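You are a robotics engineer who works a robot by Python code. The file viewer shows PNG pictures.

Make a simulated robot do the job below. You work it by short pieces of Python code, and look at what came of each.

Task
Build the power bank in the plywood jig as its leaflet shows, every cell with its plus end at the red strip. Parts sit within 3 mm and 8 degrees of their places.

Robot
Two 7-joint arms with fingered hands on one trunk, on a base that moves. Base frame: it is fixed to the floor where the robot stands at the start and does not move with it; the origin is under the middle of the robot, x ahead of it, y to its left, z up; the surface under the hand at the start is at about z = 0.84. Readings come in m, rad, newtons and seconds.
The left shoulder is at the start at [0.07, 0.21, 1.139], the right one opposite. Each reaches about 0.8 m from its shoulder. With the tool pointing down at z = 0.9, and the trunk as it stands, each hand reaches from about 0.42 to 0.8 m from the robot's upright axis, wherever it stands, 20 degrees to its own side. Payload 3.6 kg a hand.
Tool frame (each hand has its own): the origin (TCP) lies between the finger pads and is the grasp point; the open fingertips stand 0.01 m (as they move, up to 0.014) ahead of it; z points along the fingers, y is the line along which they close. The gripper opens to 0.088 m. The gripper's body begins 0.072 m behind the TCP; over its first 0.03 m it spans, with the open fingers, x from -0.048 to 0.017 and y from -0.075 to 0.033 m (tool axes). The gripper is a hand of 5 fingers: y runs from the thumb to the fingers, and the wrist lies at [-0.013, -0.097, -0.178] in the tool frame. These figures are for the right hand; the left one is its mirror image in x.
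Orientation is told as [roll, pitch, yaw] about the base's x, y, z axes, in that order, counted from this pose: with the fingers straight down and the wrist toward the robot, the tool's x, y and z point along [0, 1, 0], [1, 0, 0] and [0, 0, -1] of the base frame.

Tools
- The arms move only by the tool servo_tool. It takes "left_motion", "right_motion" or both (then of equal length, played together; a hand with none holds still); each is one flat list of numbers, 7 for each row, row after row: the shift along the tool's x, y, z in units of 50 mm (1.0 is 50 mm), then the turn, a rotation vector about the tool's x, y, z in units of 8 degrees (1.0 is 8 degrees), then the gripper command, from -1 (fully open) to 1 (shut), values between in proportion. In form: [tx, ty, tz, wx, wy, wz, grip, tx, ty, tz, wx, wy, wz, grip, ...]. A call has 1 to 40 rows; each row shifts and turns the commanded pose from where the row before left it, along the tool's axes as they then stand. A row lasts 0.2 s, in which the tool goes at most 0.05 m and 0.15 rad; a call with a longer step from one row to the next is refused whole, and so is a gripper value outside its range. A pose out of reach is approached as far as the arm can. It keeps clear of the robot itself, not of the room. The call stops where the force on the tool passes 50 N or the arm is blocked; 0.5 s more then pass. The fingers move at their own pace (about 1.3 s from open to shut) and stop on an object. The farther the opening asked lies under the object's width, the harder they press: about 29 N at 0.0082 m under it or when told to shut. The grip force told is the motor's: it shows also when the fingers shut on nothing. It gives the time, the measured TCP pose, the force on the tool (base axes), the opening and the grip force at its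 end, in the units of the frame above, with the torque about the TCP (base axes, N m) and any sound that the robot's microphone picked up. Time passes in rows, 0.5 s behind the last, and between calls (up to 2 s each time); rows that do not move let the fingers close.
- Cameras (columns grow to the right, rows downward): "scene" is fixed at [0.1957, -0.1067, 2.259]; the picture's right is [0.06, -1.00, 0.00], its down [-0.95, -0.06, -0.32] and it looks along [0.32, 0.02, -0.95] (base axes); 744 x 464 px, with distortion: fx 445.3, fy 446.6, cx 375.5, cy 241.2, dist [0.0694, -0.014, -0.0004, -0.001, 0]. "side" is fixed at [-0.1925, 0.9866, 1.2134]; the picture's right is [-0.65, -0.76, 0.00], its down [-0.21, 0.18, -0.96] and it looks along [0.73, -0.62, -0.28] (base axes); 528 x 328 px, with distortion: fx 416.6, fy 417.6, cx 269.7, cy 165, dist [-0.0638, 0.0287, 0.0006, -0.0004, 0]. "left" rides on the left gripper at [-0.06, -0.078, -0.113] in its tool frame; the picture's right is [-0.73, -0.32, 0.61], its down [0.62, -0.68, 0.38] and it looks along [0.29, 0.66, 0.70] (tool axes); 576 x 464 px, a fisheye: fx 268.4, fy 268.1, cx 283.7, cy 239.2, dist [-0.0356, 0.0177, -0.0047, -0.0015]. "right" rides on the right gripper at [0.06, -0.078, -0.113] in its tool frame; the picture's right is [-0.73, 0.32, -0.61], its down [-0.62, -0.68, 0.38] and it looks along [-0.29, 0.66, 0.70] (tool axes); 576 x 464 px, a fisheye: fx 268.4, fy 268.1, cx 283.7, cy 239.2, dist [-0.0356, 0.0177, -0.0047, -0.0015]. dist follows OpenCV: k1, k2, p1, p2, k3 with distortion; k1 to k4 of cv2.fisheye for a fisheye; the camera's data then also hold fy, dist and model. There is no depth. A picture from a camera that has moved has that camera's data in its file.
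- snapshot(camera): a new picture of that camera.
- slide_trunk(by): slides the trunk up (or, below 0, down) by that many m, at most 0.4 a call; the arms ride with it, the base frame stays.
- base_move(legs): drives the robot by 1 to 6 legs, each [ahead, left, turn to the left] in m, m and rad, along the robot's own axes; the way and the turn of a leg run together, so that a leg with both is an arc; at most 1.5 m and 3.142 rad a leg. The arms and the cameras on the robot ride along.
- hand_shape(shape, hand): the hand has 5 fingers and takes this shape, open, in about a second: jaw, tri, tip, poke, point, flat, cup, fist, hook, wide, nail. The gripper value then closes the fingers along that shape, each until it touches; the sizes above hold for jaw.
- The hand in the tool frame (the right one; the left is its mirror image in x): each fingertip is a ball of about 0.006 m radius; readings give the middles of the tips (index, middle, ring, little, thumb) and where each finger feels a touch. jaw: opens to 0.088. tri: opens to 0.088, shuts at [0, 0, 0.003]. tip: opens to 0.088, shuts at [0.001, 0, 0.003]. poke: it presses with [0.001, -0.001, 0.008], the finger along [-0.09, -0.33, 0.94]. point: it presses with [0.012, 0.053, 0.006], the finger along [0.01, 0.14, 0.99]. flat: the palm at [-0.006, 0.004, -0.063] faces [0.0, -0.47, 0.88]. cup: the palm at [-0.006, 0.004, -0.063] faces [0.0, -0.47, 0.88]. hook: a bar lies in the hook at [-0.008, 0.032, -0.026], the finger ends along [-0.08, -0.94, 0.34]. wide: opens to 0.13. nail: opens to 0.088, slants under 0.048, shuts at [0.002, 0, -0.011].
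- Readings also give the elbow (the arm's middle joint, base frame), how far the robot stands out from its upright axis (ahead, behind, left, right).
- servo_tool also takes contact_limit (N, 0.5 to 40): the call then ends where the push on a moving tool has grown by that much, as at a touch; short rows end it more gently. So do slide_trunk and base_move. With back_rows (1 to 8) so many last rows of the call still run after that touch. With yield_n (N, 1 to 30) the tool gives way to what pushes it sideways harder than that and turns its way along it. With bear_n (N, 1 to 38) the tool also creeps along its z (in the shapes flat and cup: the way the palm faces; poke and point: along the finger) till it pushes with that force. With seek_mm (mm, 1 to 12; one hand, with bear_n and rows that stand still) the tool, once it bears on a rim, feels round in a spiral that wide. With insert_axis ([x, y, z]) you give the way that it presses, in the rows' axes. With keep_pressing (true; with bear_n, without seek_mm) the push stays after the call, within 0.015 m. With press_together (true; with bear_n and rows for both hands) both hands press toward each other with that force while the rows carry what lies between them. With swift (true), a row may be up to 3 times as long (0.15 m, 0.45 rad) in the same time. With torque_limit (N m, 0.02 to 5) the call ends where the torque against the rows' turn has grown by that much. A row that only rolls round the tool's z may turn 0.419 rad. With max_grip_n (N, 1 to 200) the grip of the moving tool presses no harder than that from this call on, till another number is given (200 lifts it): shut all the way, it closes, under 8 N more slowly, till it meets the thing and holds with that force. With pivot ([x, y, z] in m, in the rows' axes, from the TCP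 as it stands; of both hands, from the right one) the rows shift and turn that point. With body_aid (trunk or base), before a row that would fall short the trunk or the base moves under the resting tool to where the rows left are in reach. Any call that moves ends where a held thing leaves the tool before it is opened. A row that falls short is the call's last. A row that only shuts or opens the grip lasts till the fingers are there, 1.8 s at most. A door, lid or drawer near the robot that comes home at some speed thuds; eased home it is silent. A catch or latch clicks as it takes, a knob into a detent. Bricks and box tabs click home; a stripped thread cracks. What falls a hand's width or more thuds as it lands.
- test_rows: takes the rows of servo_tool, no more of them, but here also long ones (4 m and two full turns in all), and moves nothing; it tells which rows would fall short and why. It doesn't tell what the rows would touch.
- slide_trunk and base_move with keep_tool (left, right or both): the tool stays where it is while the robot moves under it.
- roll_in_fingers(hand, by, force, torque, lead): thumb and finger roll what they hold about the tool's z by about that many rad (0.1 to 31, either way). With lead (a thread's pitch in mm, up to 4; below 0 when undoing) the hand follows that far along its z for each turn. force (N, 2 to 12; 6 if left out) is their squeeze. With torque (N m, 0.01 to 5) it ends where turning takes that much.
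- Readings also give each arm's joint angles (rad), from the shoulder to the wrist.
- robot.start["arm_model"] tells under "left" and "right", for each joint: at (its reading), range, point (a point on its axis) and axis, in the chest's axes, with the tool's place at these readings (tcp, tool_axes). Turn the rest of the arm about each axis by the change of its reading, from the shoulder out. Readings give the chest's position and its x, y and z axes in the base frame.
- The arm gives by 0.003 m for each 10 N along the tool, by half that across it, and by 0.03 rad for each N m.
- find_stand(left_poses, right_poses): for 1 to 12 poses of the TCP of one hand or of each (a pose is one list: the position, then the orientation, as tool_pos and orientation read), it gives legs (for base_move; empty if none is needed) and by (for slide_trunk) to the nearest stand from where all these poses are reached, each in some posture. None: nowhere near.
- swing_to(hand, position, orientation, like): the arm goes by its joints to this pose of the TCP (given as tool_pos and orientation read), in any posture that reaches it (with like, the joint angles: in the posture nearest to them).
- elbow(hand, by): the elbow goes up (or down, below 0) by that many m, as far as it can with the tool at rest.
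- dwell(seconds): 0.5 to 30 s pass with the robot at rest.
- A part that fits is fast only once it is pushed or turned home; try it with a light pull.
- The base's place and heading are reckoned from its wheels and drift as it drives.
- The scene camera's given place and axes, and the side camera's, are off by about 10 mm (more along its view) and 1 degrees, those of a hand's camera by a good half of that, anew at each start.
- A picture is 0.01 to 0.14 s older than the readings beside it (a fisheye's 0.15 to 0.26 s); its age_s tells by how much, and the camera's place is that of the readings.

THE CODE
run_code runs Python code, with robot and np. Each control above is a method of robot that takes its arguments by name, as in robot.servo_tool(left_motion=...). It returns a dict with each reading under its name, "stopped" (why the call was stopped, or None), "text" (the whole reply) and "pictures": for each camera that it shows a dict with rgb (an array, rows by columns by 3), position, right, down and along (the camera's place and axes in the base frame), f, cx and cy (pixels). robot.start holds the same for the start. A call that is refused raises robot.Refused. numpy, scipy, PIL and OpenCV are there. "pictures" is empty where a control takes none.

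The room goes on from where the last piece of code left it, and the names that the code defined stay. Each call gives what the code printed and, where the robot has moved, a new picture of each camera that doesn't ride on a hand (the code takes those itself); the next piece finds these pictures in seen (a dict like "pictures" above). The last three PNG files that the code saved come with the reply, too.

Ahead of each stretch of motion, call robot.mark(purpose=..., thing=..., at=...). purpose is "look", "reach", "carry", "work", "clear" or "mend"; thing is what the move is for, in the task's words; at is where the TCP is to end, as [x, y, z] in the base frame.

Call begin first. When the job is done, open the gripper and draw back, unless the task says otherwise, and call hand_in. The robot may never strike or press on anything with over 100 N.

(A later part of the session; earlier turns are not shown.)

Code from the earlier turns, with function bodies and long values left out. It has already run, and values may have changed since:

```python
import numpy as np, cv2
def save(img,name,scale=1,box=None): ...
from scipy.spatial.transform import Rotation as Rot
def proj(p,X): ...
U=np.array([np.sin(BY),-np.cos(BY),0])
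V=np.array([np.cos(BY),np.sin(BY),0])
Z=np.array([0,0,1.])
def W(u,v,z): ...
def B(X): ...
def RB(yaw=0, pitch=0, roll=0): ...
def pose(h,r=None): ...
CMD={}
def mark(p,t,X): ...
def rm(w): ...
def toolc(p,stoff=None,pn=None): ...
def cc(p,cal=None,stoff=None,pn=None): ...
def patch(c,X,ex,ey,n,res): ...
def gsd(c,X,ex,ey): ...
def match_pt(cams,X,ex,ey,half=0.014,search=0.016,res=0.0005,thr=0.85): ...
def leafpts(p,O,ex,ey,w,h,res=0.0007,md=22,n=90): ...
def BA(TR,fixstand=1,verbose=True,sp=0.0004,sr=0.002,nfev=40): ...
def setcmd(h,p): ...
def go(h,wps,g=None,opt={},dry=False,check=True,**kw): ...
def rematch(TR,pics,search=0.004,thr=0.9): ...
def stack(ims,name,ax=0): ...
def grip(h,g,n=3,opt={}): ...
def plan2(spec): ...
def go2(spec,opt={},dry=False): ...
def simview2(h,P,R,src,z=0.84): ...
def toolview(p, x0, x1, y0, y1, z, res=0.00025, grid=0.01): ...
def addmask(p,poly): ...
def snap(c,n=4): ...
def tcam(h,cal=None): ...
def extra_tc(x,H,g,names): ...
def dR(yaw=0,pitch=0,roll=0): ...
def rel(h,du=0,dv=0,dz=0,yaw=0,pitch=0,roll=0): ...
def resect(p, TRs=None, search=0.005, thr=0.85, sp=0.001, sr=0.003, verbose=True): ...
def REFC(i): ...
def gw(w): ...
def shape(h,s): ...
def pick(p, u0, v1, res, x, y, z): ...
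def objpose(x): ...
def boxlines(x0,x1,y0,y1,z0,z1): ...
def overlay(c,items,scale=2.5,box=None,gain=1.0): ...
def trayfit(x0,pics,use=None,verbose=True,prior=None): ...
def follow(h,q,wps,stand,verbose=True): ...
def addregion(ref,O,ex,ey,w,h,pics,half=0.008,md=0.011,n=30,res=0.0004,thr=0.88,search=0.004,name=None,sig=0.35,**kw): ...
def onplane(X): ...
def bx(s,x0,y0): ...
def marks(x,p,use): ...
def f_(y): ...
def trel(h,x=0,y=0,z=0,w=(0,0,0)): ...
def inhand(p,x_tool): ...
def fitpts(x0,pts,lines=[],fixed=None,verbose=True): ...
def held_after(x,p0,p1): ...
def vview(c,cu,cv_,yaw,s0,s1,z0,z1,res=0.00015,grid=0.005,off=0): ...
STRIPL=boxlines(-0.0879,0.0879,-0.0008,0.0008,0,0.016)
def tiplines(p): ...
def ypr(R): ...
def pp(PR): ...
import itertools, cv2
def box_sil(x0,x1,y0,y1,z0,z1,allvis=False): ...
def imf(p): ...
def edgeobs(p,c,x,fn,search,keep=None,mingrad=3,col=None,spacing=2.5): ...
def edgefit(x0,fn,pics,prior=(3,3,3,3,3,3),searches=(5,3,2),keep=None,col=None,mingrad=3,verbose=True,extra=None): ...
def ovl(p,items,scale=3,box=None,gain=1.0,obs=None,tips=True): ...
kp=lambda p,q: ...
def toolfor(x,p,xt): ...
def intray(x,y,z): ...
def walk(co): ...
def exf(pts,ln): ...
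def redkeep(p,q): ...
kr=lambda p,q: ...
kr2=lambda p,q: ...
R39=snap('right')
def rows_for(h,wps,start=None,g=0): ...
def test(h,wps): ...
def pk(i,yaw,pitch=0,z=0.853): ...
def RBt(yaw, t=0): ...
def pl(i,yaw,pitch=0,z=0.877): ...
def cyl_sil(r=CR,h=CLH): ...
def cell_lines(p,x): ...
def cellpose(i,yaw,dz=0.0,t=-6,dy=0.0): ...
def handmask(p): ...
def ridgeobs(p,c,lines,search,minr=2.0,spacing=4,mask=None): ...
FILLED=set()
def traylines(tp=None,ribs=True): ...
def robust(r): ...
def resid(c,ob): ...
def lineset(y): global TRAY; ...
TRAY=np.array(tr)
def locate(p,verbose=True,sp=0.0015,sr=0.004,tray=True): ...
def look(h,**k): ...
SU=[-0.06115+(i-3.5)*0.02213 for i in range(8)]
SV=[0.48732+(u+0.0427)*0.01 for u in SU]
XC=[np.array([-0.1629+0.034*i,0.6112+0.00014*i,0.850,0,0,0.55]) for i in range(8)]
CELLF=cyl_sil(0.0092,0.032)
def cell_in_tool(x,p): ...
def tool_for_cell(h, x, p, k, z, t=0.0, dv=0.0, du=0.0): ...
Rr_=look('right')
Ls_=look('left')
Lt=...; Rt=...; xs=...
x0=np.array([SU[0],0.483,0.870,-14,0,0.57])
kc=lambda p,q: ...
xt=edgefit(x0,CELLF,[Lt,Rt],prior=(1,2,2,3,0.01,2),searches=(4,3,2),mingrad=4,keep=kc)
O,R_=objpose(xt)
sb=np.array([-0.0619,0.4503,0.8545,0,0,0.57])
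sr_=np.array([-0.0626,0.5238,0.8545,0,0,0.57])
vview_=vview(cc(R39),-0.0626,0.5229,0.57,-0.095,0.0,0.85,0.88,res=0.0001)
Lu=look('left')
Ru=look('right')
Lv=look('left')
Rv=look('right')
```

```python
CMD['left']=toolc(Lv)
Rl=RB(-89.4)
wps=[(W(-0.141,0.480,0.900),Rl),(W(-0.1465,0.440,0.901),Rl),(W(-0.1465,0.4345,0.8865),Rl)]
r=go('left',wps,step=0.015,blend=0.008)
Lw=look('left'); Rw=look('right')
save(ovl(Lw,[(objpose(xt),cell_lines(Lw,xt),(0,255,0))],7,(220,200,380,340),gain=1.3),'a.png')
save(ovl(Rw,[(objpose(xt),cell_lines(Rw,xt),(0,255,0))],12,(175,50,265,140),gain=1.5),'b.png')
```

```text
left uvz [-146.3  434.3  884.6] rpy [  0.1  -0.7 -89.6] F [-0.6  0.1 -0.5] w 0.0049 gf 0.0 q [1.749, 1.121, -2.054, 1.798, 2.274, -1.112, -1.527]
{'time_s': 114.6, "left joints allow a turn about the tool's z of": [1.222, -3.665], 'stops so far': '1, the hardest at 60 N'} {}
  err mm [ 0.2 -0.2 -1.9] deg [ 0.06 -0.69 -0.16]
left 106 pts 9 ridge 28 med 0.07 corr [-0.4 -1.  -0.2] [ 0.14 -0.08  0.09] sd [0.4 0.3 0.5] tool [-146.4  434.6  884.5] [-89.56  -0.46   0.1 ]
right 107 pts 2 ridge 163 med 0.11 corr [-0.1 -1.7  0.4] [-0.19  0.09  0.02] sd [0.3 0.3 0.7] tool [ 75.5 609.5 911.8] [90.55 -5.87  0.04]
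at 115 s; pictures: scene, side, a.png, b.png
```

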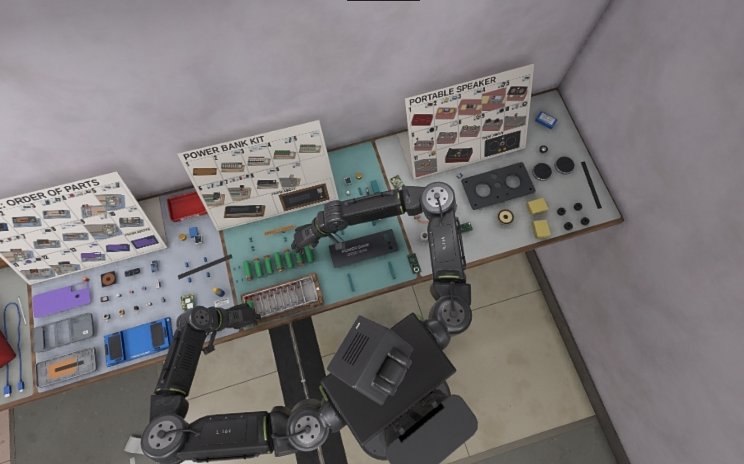

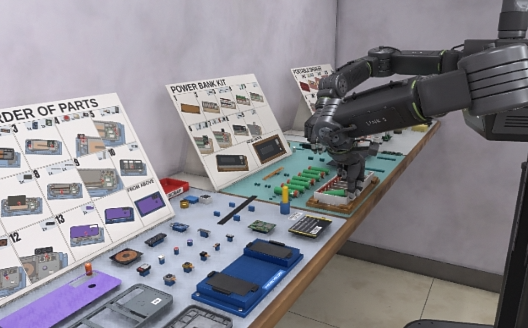

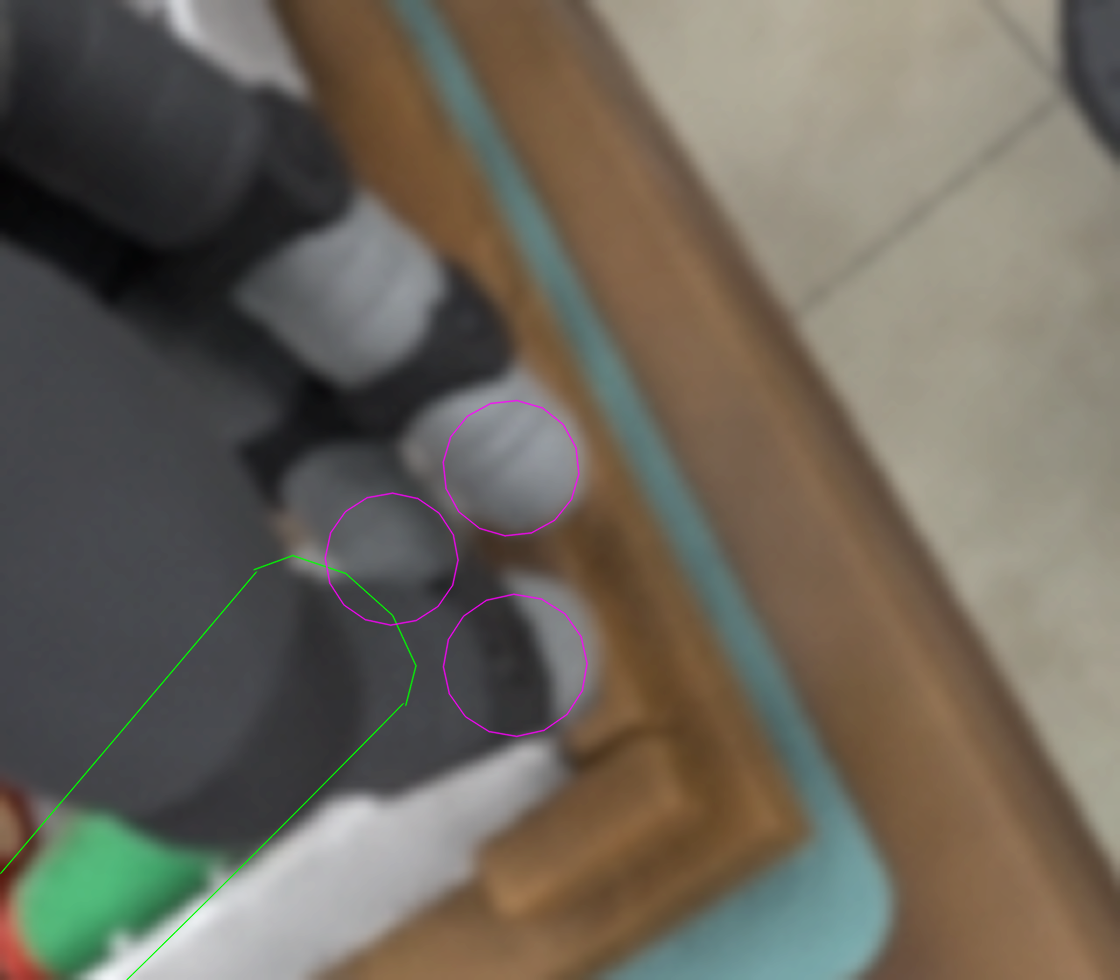

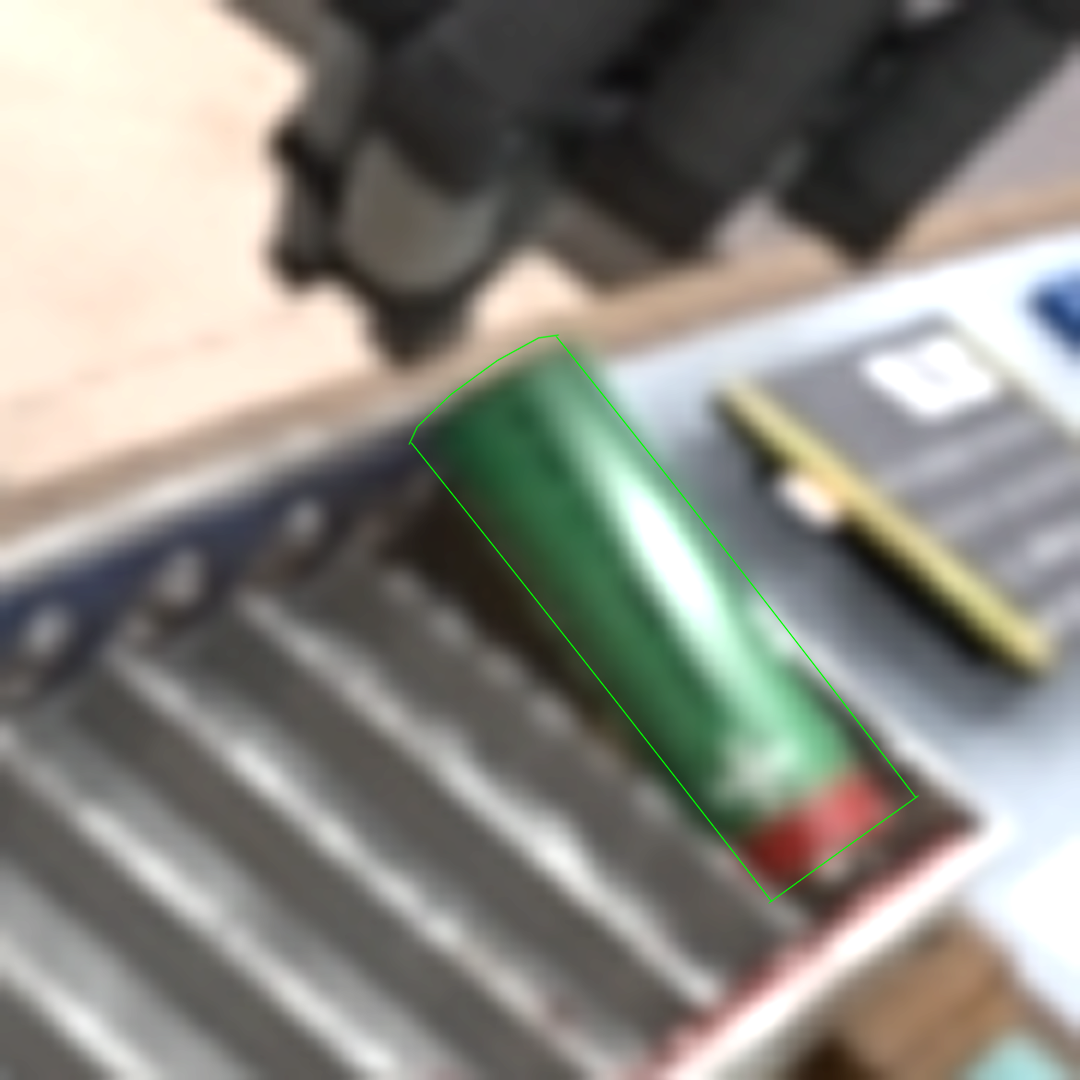

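```python
CMD['left']=toolc(Lw)
r=go('left',[rel('left',dv=0.0115,dz=0.0005)],opt=dict(contact_limit=5),step=0.003)
Lx=look('left'); Rx=look('right')
save(ovl(Rx,[(objpose(xs),cell_lines(Rx,xs),(0,255,0))],12,(175,50,265,140),gain=1.5),'b.png')
```

```text
left uvz [-147.2  444.9  886.5] rpy [  0.1  -0.7 -89.6] F [ 0.1 -4.5  0.3] w 0.0049 gf 0.0 q [1.789, 1.077, -2.1, 1.756, 2.32, -1.108, -1.55]
{'time_s': 116.0, "left joints allow a turn about the tool's z of": [1.047, -1.047], 'stops so far': '1, the hardest at 60 N'} {'left_touch': [None, [0.0119, 0.007, 0.008], None, None, None]}
  err mm [-0.9 -1.2  1.5] deg [-0.04 -0.22 -0.05]
left 108 pts 9 ridge 31 med 0.05 corr [-0.5 -0.7 -0.5] [ 0.17 -0.07  0.08] sd [0.3 0.3 0.5] tool [-146.9  444.9  885.5] [-89.65  -0.54   0.06]
right 109 pts 2 ridge 162 med 0.13 corr [ 1.5 -1.   0.5] [-0.13  0.11  0.08] sd [0.3 0.3 0.7] tool [ 75.5 609.5 912.2] [90.54 -5.88 -0.08]
at 116 s; pictures: scene, side, b.png
```

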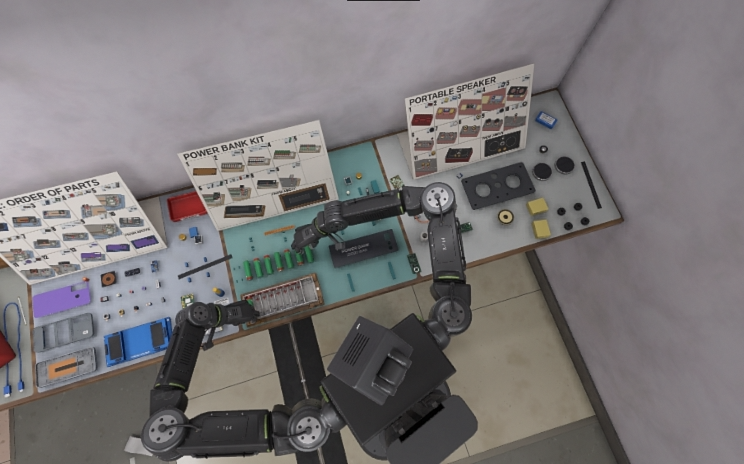

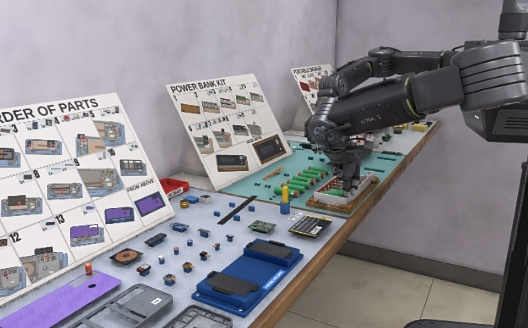

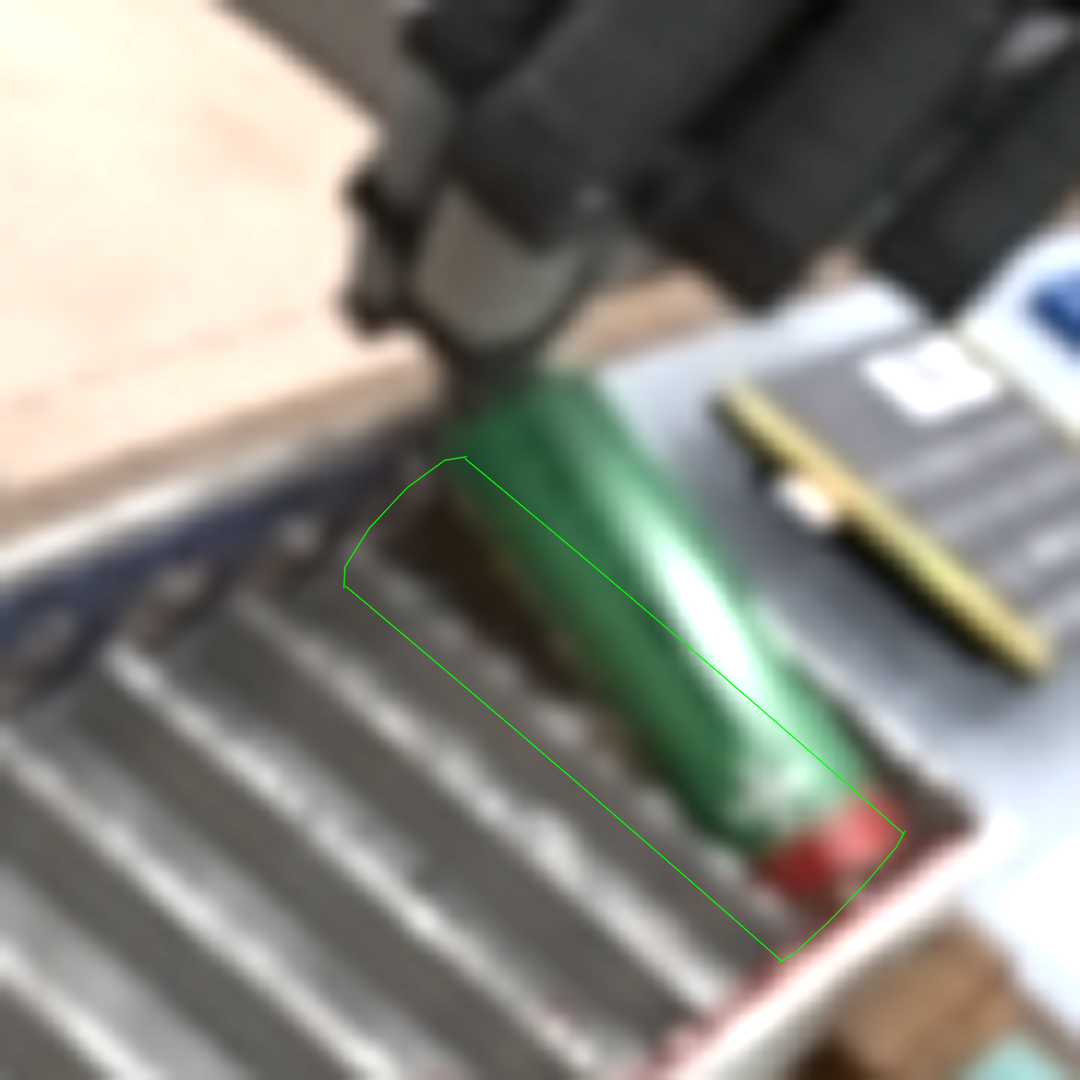

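```python
CMD['left']=toolc(Lx)
r=go('left',[rel('left',dv=-0.004,dz=0.001),(W(-0.144,0.442,0.900),Rl),(W(SU[0]+0.003,0.480,0.900),Rl)],step=0.012,blend=0.004)
Ly=look('left'); Ry=look('right')
save(ovl(Ly,[(objpose(xs),cell_lines(Ly,xs),(0,255,0))],7,(240,220,380,360),gain=1.3),'a.png')
save(ovl(Ry,[(objpose(xs),cell_lines(Ry,xs),(0,255,0))],12,(175,50,265,140),gain=1.5),'b.png')
```

```text
left uvz [-135.3  482.1  899.3] rpy [ -0.2   0.1 -89.1] F [0.  0.  1.3] w 0.005 gf 0.1 q [1.773, 0.967, -2.044, 1.662, 2.342, -1.126, -1.504]
{'time_s': 117.7, "left joints allow a turn about the tool's z of": [0.873, -0.873], 'stops so far': '1, the hardest at 60 N'} {}
  err mm [ 0.3  2.1 -0.7] deg [-0.17  0.06  0.3 ]
left 110 pts 9 ridge 89 med 0.1 corr [-0.  -0.   0.4] [0.12 0.01 0.02] sd [0.1 0.1 0.2] tool [-135.5  481.8  899.8] [-89.24   0.28  -0.02]
right 111 pts 1 ridge 167 med 0.09 corr [ 0.6 -0.7 -0.3] [-0.2   0.02  0.01] sd [0.3 0.3 0.7] tool [ 75.8 609.6 912.2] [90.55 -5.84 -0.1 ]
at 118 s; pictures: scene, side, a.png, b.png
```

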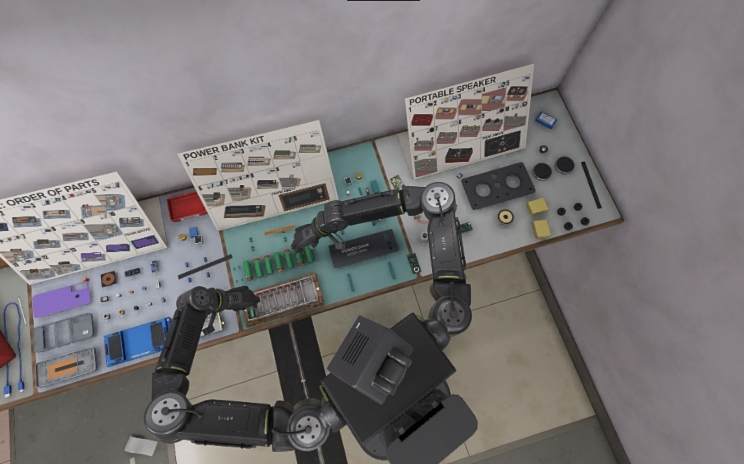

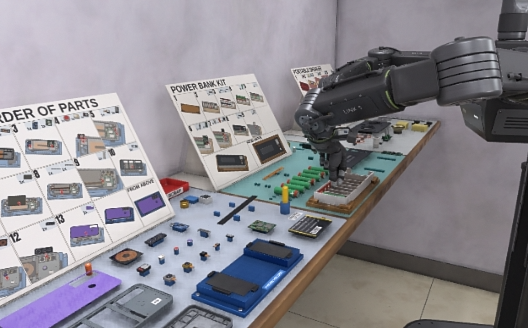

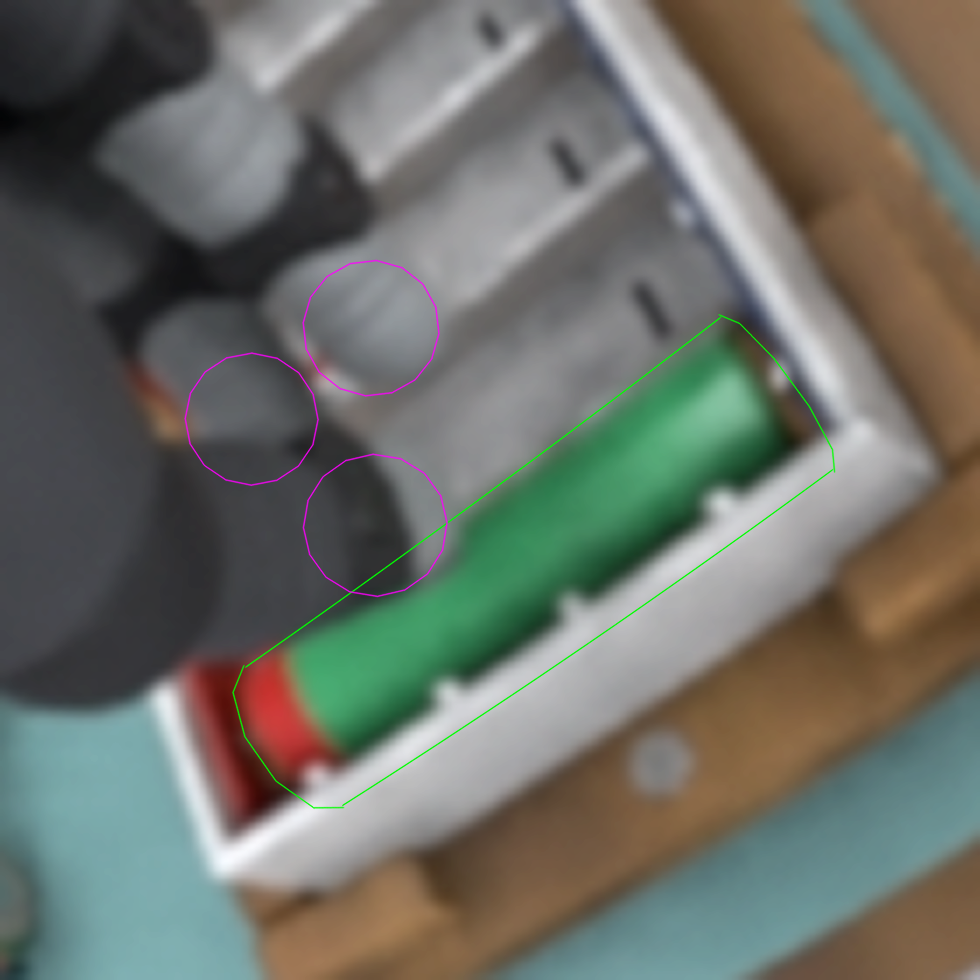

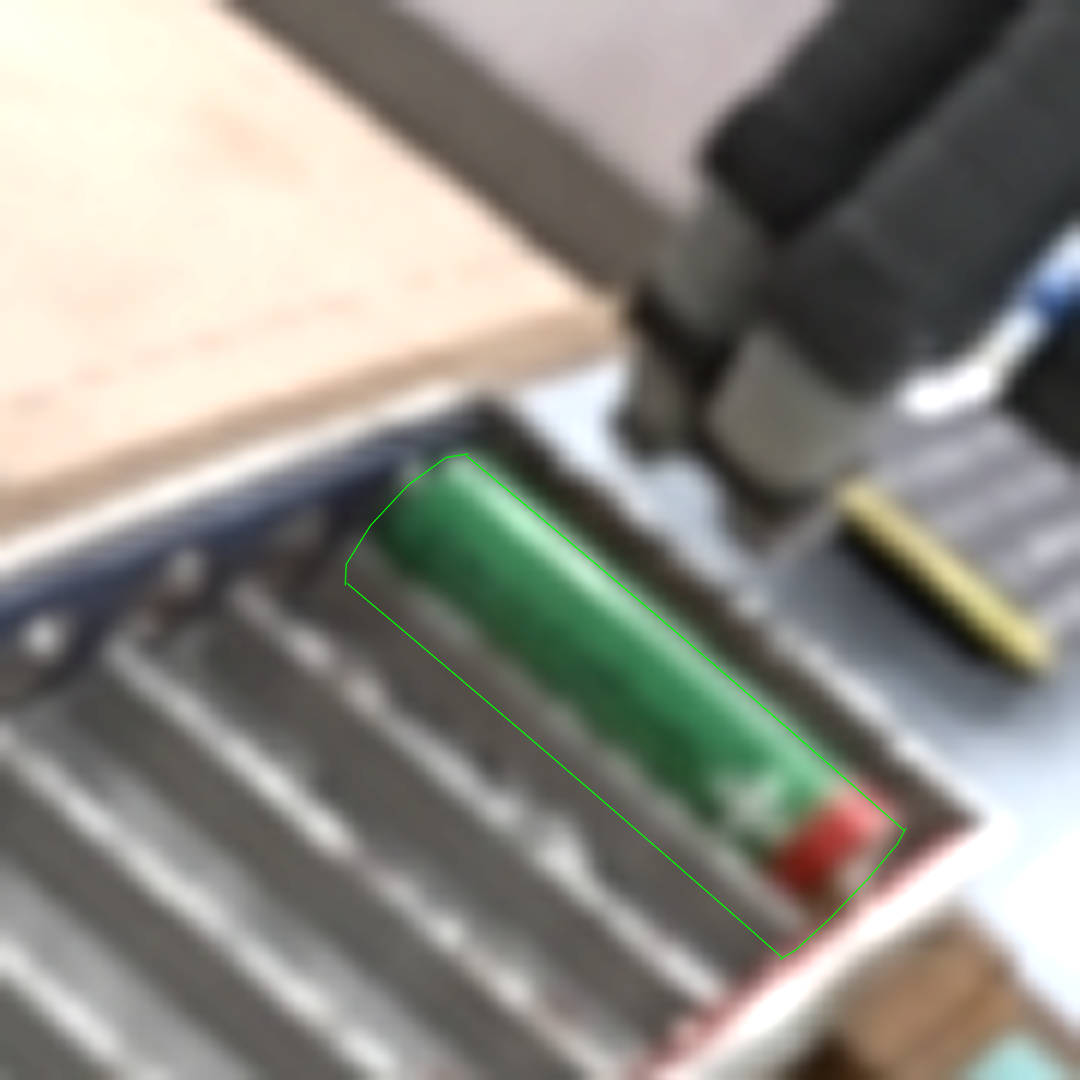

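```python
CMD['left']=toolc(Ly)
mark('work','cell',W(SU[0]+0.0045,SV[0],0.879))
r=go('left',[(W(SU[0]+0.0045,SV[0],0.884),Rl),(W(SU[0]+0.0045,SV[0],0.873),Rl)],opt=dict(contact_limit=8),step=0.004,blend=0.002)
FILLED.add(0)
Lz=look('left'); Rz=look('right')
save(ovl(Lz,[(objpose(xs),cell_lines(Lz,xs),(0,255,0))],7,(240,220,380,360),gain=1.3),'a.png')
```

```text
STOPPED stopped in row 8 (left hand): the force on the tool changed by as much as was asked; the commanded pose now lies on the row's line, as far along as the tool got
left uvz [-135.7  488.5  875.9] rpy [ -0.2   0.2 -89.1] F [-0.9 -1.5  3.9] w 0.0034 gf 0.0 q [1.688, 0.934, -2.025, 1.611, 2.323, -1.089, -1.541]
{'time_s': 120.1, "left joints allow a turn about the tool's z of": [0.873, -0.873], 'heard': 'snap', 'stops so far': '1, the hardest at 60 N', 'stopped in row 8 (left hand)': "the force on the tool changed by as much as was asked; the commanded pose now lies on the row's line, as far along as the tool got"} {'left_touch': [None, None, None, None, [0.0005, -0.0081, 0.008]]}
  err mm [-1.6  2.1  2.9] deg [-0.17  0.17  0.3 ]
left 112 pts 8 ridge 102 med 0.1 corr [ 1.3 -0.3  0.6] [ 0.13 -0.    0.05] sd [0.1 0.1 0.2] tool [-135.   488.4  878.1] [-89.17   0.34  -0.04]
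right 113 pts 1 ridge 156 med 0.08 corr [ 0.6 -0.8 -0.5] [-0.13  0.03  0.01] sd [0.3 0.3 0.7] tool [ 75.9 609.3 911.9] [90.56 -5.89 -0.11]
at 120 s; pictures: scene, side, a.png
```

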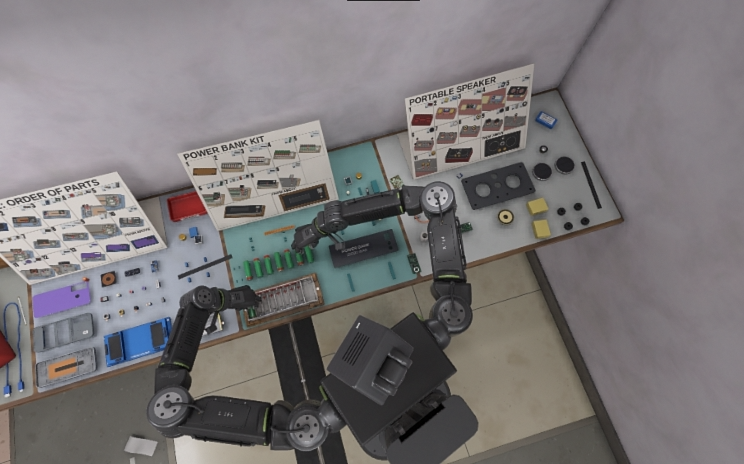

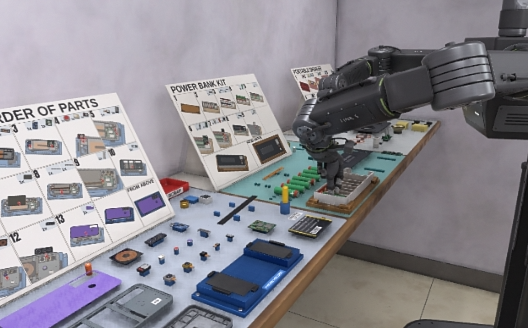

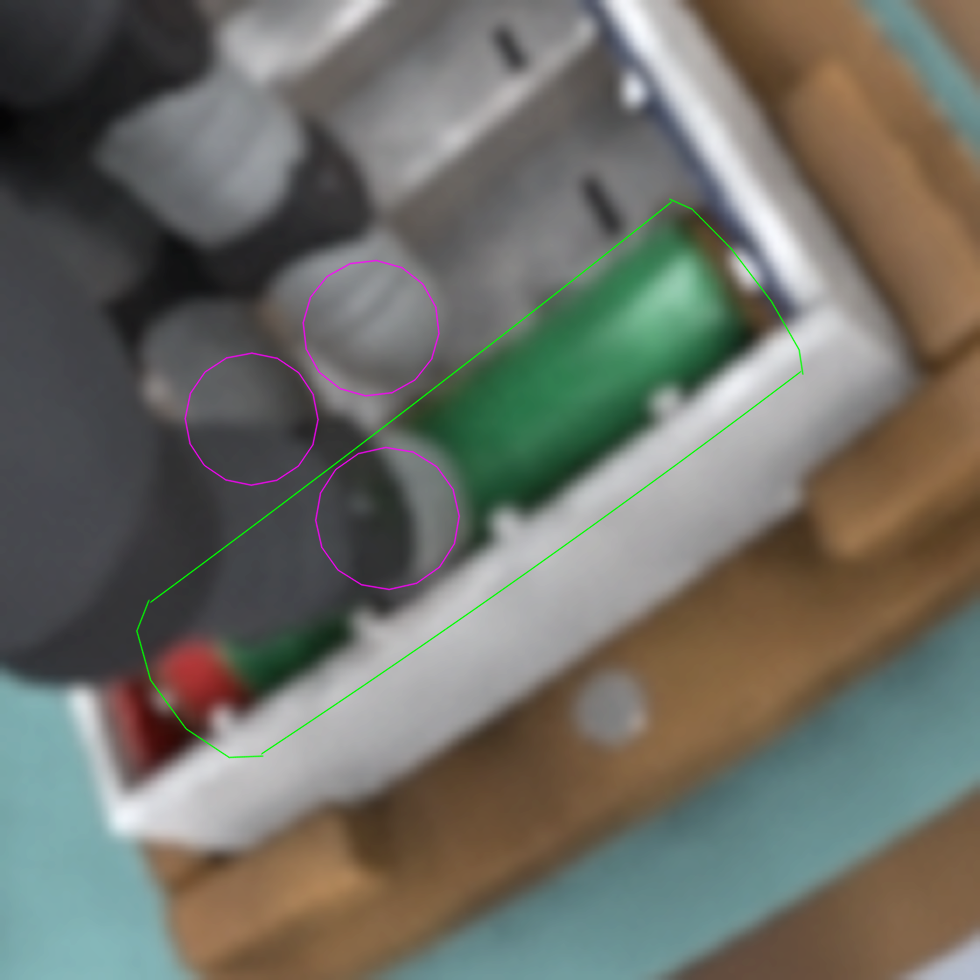

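```python
def tv(p,u,z,res=0.0001,v0=0.44,v1=0.535,w=0.015,gain=1.4):
    c=cc(p); us=np.arange(u-w,u+w,res); vs=np.arange(v0,v1,res)
    Vv,Uu=np.meshgrid(vs,us); X=Uu[...,None]*U+Vv[...,None]*V+W(0,0,z)
    Q=proj(c,X.reshape(-1,3)).reshape(*Uu.shape,2).astype(np.float32)
    im=np.clip(cv2.remap(imf(p),Q[...,0],Q[...,1],cv2.INTER_CUBIC)*gain,0,255).astype(np.uint8)
    for v in np.arange(np.ceil(v0*200)/200,v1,0.005):
        x=int((v-v0)/res); cv2.line(im,(x,int(w/res)-4),(x,int(w/res)+4),(255,255,0),1)
        if round(v*1000)%10==0: cv2.putText(im,str(round(v*1000)),(x-12,12),0,0.4,(255,255,0),1)
    return im
stack([tv(Ls_,-0.1383,0.8781+0.009),tv(Ly,SU[0],0.8715),tv(Lz,SU[0],0.8715),tv(Rr_,-0.1374,0.8878+0.009),tv(Ry,SU[0],0.8715)],'a.png',0)
```

```text
at 120 s; pictures: a.png
```

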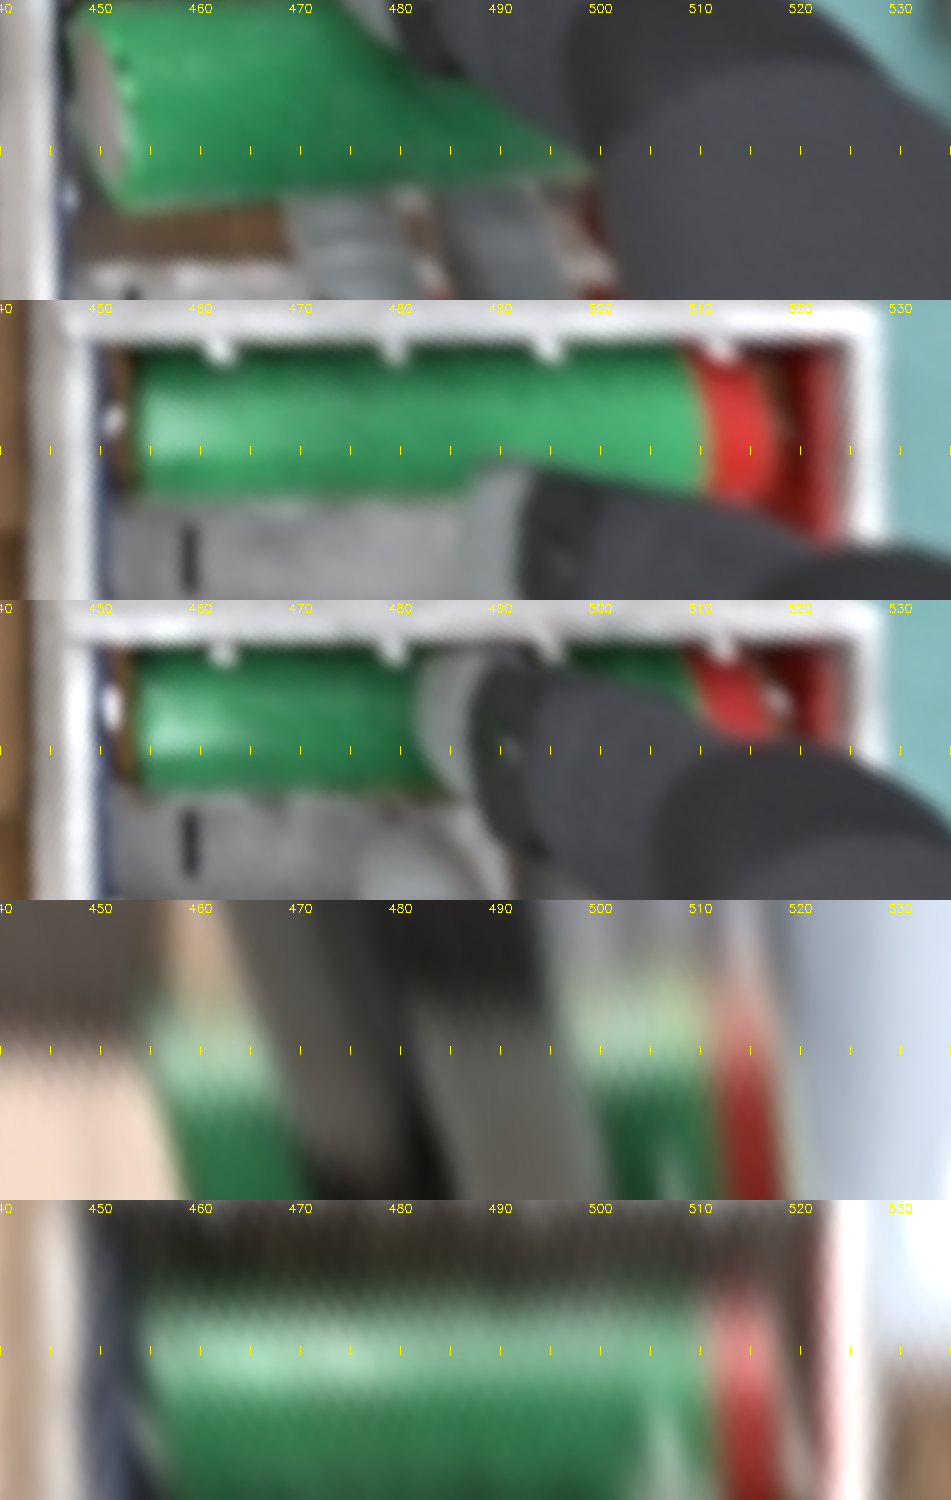

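```python
def cellpose(i,h,dz=0.0,t=-8,yaw=None):
    if yaw is None: yaw=-90 if h=='left' else 90
    R=RB(yaw+0.55+(3.2 if h=='left' else -3.2),t); O=W(*XC[i][:3])
    return (O+Z*dz-R@np.array([0,0.0004,0.0050]),R)
CMD['left']=toolc(Lz); CMD['right']=toolc(Rz)
spec={'left':dict(wps=[rel('left',dz=0.03),cellpose(1,'left',0.06,-4)],g=gw(0.021),gspan=(0.3,0.9),blend=0.015),
      'right':dict(wps=[cellpose(7,'right',0.035),cellpose(7,'right',0.014)])}
mark('reach','cell',cellpose(7,'right')[0])
r=go2(spec)
Lp=look('left'); Rp=look('right'); print(pp(cellpose(7,'right',0.014)))
save(ovl(Rp,[(objpose(XC[i]),cell_lines(Rp,XC[i]),(0,255,0)) for i in (6,7)],7,(180,200,320,340),gain=1.3),'a.png')
```

```text
left uvz [-128.7  610.1  913.6] rpy [ -0.1  -4.8 -86.5] F [ 0.5 -0.8 -0.3] w 0.0207 gf 0.0 q [1.55, 0.553, -1.82, 0.944, 2.457, -1.342, -1.648]
right uvz [ 75.3 614.4 868.4] rpy [-0.1 -8.1 87.9] F [ 0.7 -0.1  0.7] w 0.0201 gf 0.0 q [1.485, 0.663, -1.852, 1.73, 1.588, -0.471, -0.199]
{'time_s': 122.0, "left joints allow a turn about the tool's z of": [0.175, -1.222], "right joints allow a turn about the tool's z of": [0.0, -1.571], 'stops so far': '1, the hardest at 60 N'} {}
   left err mm [ 1.  -1.2 -1.4] deg [-0.07 -0.76 -0.22]
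   right err mm [-0.9  2.3 -0.5] deg [0.06 0.08 0.59]
left 114 pts 15 ridge 194 med 0.09 corr [ 3.  -0.6  0.3] [0.02 0.12 0.1 ] sd [0.1 0.1 0.2] tool [-128.5  611.   913.9] [-86.6   -4.75  -0.35]
right 115 pts 5 ridge 173 med 0.16 corr [ 0.5 -0.8  0.8] [-0.1   0.04  0.11] sd [0.3 0.3 0.4] tool [ 76.2 612.9 870.2] [87.73 -7.99 -0.  ]
(array([ 76.2, 612.1, 868.9]), array([87.35, -8.  ,  0.  ]))
at 122 s; pictures: scene, side, a.png
```

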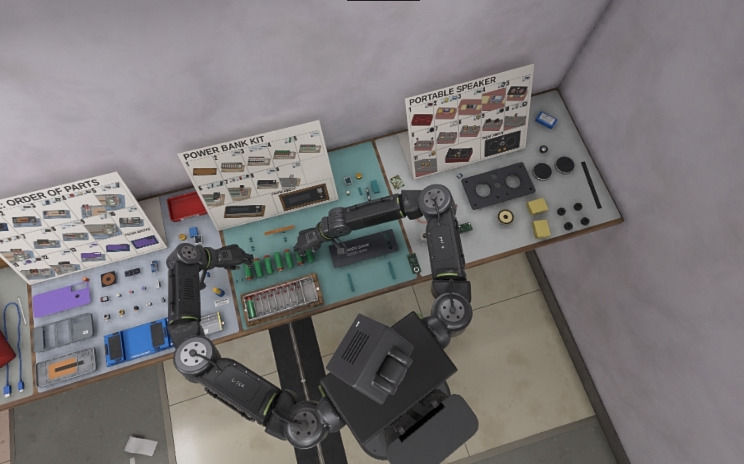

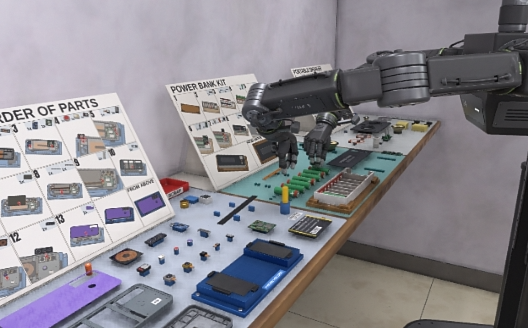

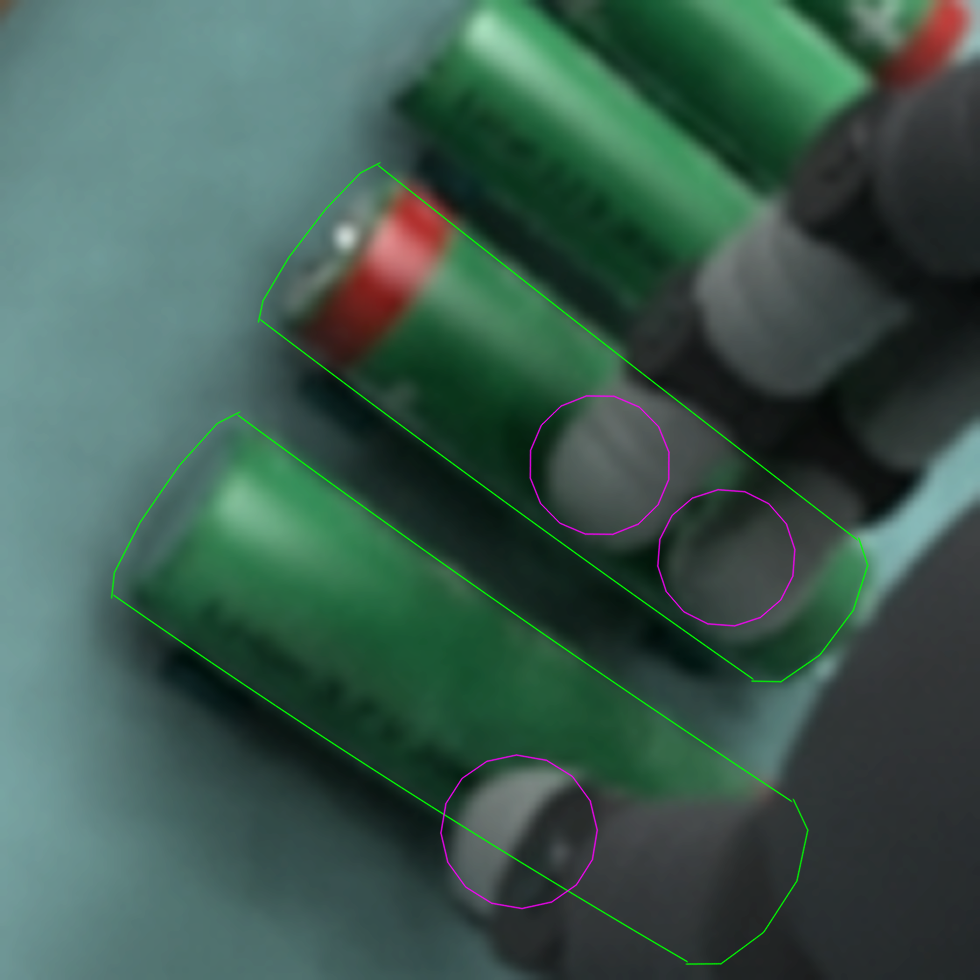

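```python
def tool_for_cell(x,p,k,z,yaw,t=0.0,dv=0.0,du=0.0,tilt=0.0):
    o,ax=cell_in_tool(x,p)
    R=RB(yaw+0.57,t); a=R@ax; d=objpose(TRAY)[1]@np.array([0,np.cos(np.radians(tilt)),np.sin(np.radians(tilt))]); d=d*np.sign(a@d)
    w=np.cross(a,d); R=Rot.from_rotvec(w/np.linalg.norm(w)*np.arcsin(np.linalg.norm(w))).as_matrix()@R
    return (W(SU[k]+du,SV[k]+dv,z)-R@o,R)
def cell_state(x,p0,p1):
    o,ax=cell_in_tool(x,p0); P,R=toolc(p1); c=B(P+R@o); a=R@ax; a=np.array([a@U,a@V,a@Z]); a*=np.sign(a[1])
    return np.array([*c,np.degrees(np.arcsin(a[2])),0,np.degrees(np.arctan2(-a[0],a[1]))])
def fx(x): return np.round(np.r_[np.array(x[:3])*1000,x[3:]],1)
def cell_grab(h,i,p,t=-8,yaw=None):
    CMD[h]=toolc(p)
    r=go(h,[cellpose(i,h,0.006,t,yaw),cellpose(i,h,0.0,t,yaw)],opt=dict(contact_limit=3),step=0.004,blend=0.002)
    if r['stopped'] and B(pose(h)[0])[2]>0.8575: raise RuntimeError('stopped high')
    r=grip(h,1,1,dict(max_grip_n=8))
    tc=r.get(h+'_touch')
    if not tc or tc[4] is None or (tc[0] is None and tc[1] is None) or not 0.009<r[h+'_width']<0.019: raise RuntimeError('bad grip')
    return look(h)
def cellpics(pa,pb,x,name='a.png'):
    ims=[]
    for p in (pa,pb):
        if p is None: continue
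        uv=proj(cc(p),W(*x[:3])); d=np.linalg.norm(cc(p)['position']-W(*x[:3])); hw=int(max(36,min(80,268*0.05/d)))
        x0,y0=int(np.clip(uv[0]-hw,0,576-2*hw)),int(np.clip(uv[1]-hw,0,464-2*hw))
        im=ovl(p,[(objpose(x),cell_lines(p,x),(0,255,0))],400/hw,(x0,y0,x0+2*hw,y0+2*hw),gain=1.3,tips=False)
        ims.append(cv2.resize(im,(800,800)))
    stack(ims,name,1)
Rq=cell_grab('right',7,Rp)
Tt=tool_for_cell(XC[7],Rq,7,0.888,90,dv=0.0015,tilt=4); print(pp(Tt))
CMD['right']=toolc(Rq); Pg,Rg=CMD['right']
mark('carry','cell',W(SU[7],SV[7],0.882))
r=go('right',[(Pg+Z*0.042,Rg),(Tt[0]+Z*0.008+V*0.03+U*0.01,Tt[1]),Tt],blend=0.015,step=0.03)
Rr_=look('right'); Lr=look('left')
xh=cell_state(XC[7],Rq,Rr_); print(fx(xh),SU[7],SV[7])
cellpics(Rr_,Lr,xh)
```

```text
right uvz [ 76.4 612.5 853.4] rpy [-0.  -8.1 87.4] F [ 0.4 -0.9  0.6] w 0.0201 gf 0.1 q [1.456, 0.654, -1.861, 1.714, 1.553, -0.445, -0.182]
{'time_s': 123.5, "right joints allow a turn about the tool's z of": [0.0, 0.0], 'stops so far': '1, the hardest at 60 N'} {'right_touch': [None, [-0.0066, 0.0307, 0.0005], None, None, None]}
  err mm [ 0.2  0.4 -1.5] deg [0.   0.08 0.08]
right uvz [ 76.3 612.4 852.9] rpy [-0.  -8.1 87.4] F [-1.2  0.   0.7] w 0.014 gf 7.6 q [1.456, 0.654, -1.861, 1.714, 1.553, -0.445, -0.183]
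{'time_s': 124.9, "right joints allow a turn about the tool's z of": [0.0, 0.0], 'stops so far': '1, the hardest at 60 N'} {'left_mean force': [-0.08, 0.18, -0.1], 'right_mean force': [-0.19, 0.63, 0.54], 'right_touch': [[0.0074, 0.0098, 0.0026], [-0.007, 0.0096, 0.0036], None, None, [-0.0005, -0.0083, 0.0016]]}
  tips [[0.007, 0.0146, 0.0029], [-0.0069, 0.0141, 0.0031], [-0.0205, -0.0059, -0.051], [-0.0297, -0.0071, -0.0557], [0.0003, -0.0121, 0.0018]]
right 116 pts 8 ridge 169 med 0.21 corr [0.4 0.2 0.2] [-0.17  0.06  0.25] sd [0.3 0.3 0.3] tool [ 75.8 611.4 853.7] [87.28 -8.04  0.03]
(array([ 16.5, 488.3, 891.7]), array([87.36, -0.35, -4.38]))
right uvz [ 14.  492.1 890.7] rpy [-4.2 -0.7 87.2] F [-0.3  0.5 -0.3] w 0.0141 gf 8.2 q [1.574, 0.398, -1.843, 2.007, 0.991, -0.792, 0.66]
{'time_s': 126.9, "right joints allow a turn about the tool's z of": [1.92, -2.094], 'stops so far': '1, the hardest at 60 N'} {'right_touch': [[0.0064, 0.0093, 0.0028], [-0.0068, 0.0102, 0.0027], None, None, [0.0013, -0.0078, 0.0017]]}
  err mm [-2.4  3.8 -1. ] deg [-0.13  0.35 -0.16]
right 117 pts 1 ridge 141 med 0.16 corr [ 1.9 -2.3 -0. ] [-0.12 -0.22 -0.02] sd [0.1 0.2 0.3] tool [ 14.2 489.3 891.1] [86.91 -0.44 -4.37]
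left 118 pts 15 ridge 176 med 0.11 corr [ 3.8 -0.1 -0.1] [0.05 0.05 0.11] sd [0.1 0.1 0.2] tool [-129.2  611.9  913.2] [-86.57  -4.7   -0.21]
[ 14.  490.4 887.4   4.    0.    0.1] 0.016304999999999993 0.48791005
at 127 s; pictures: scene, side, a.png
```

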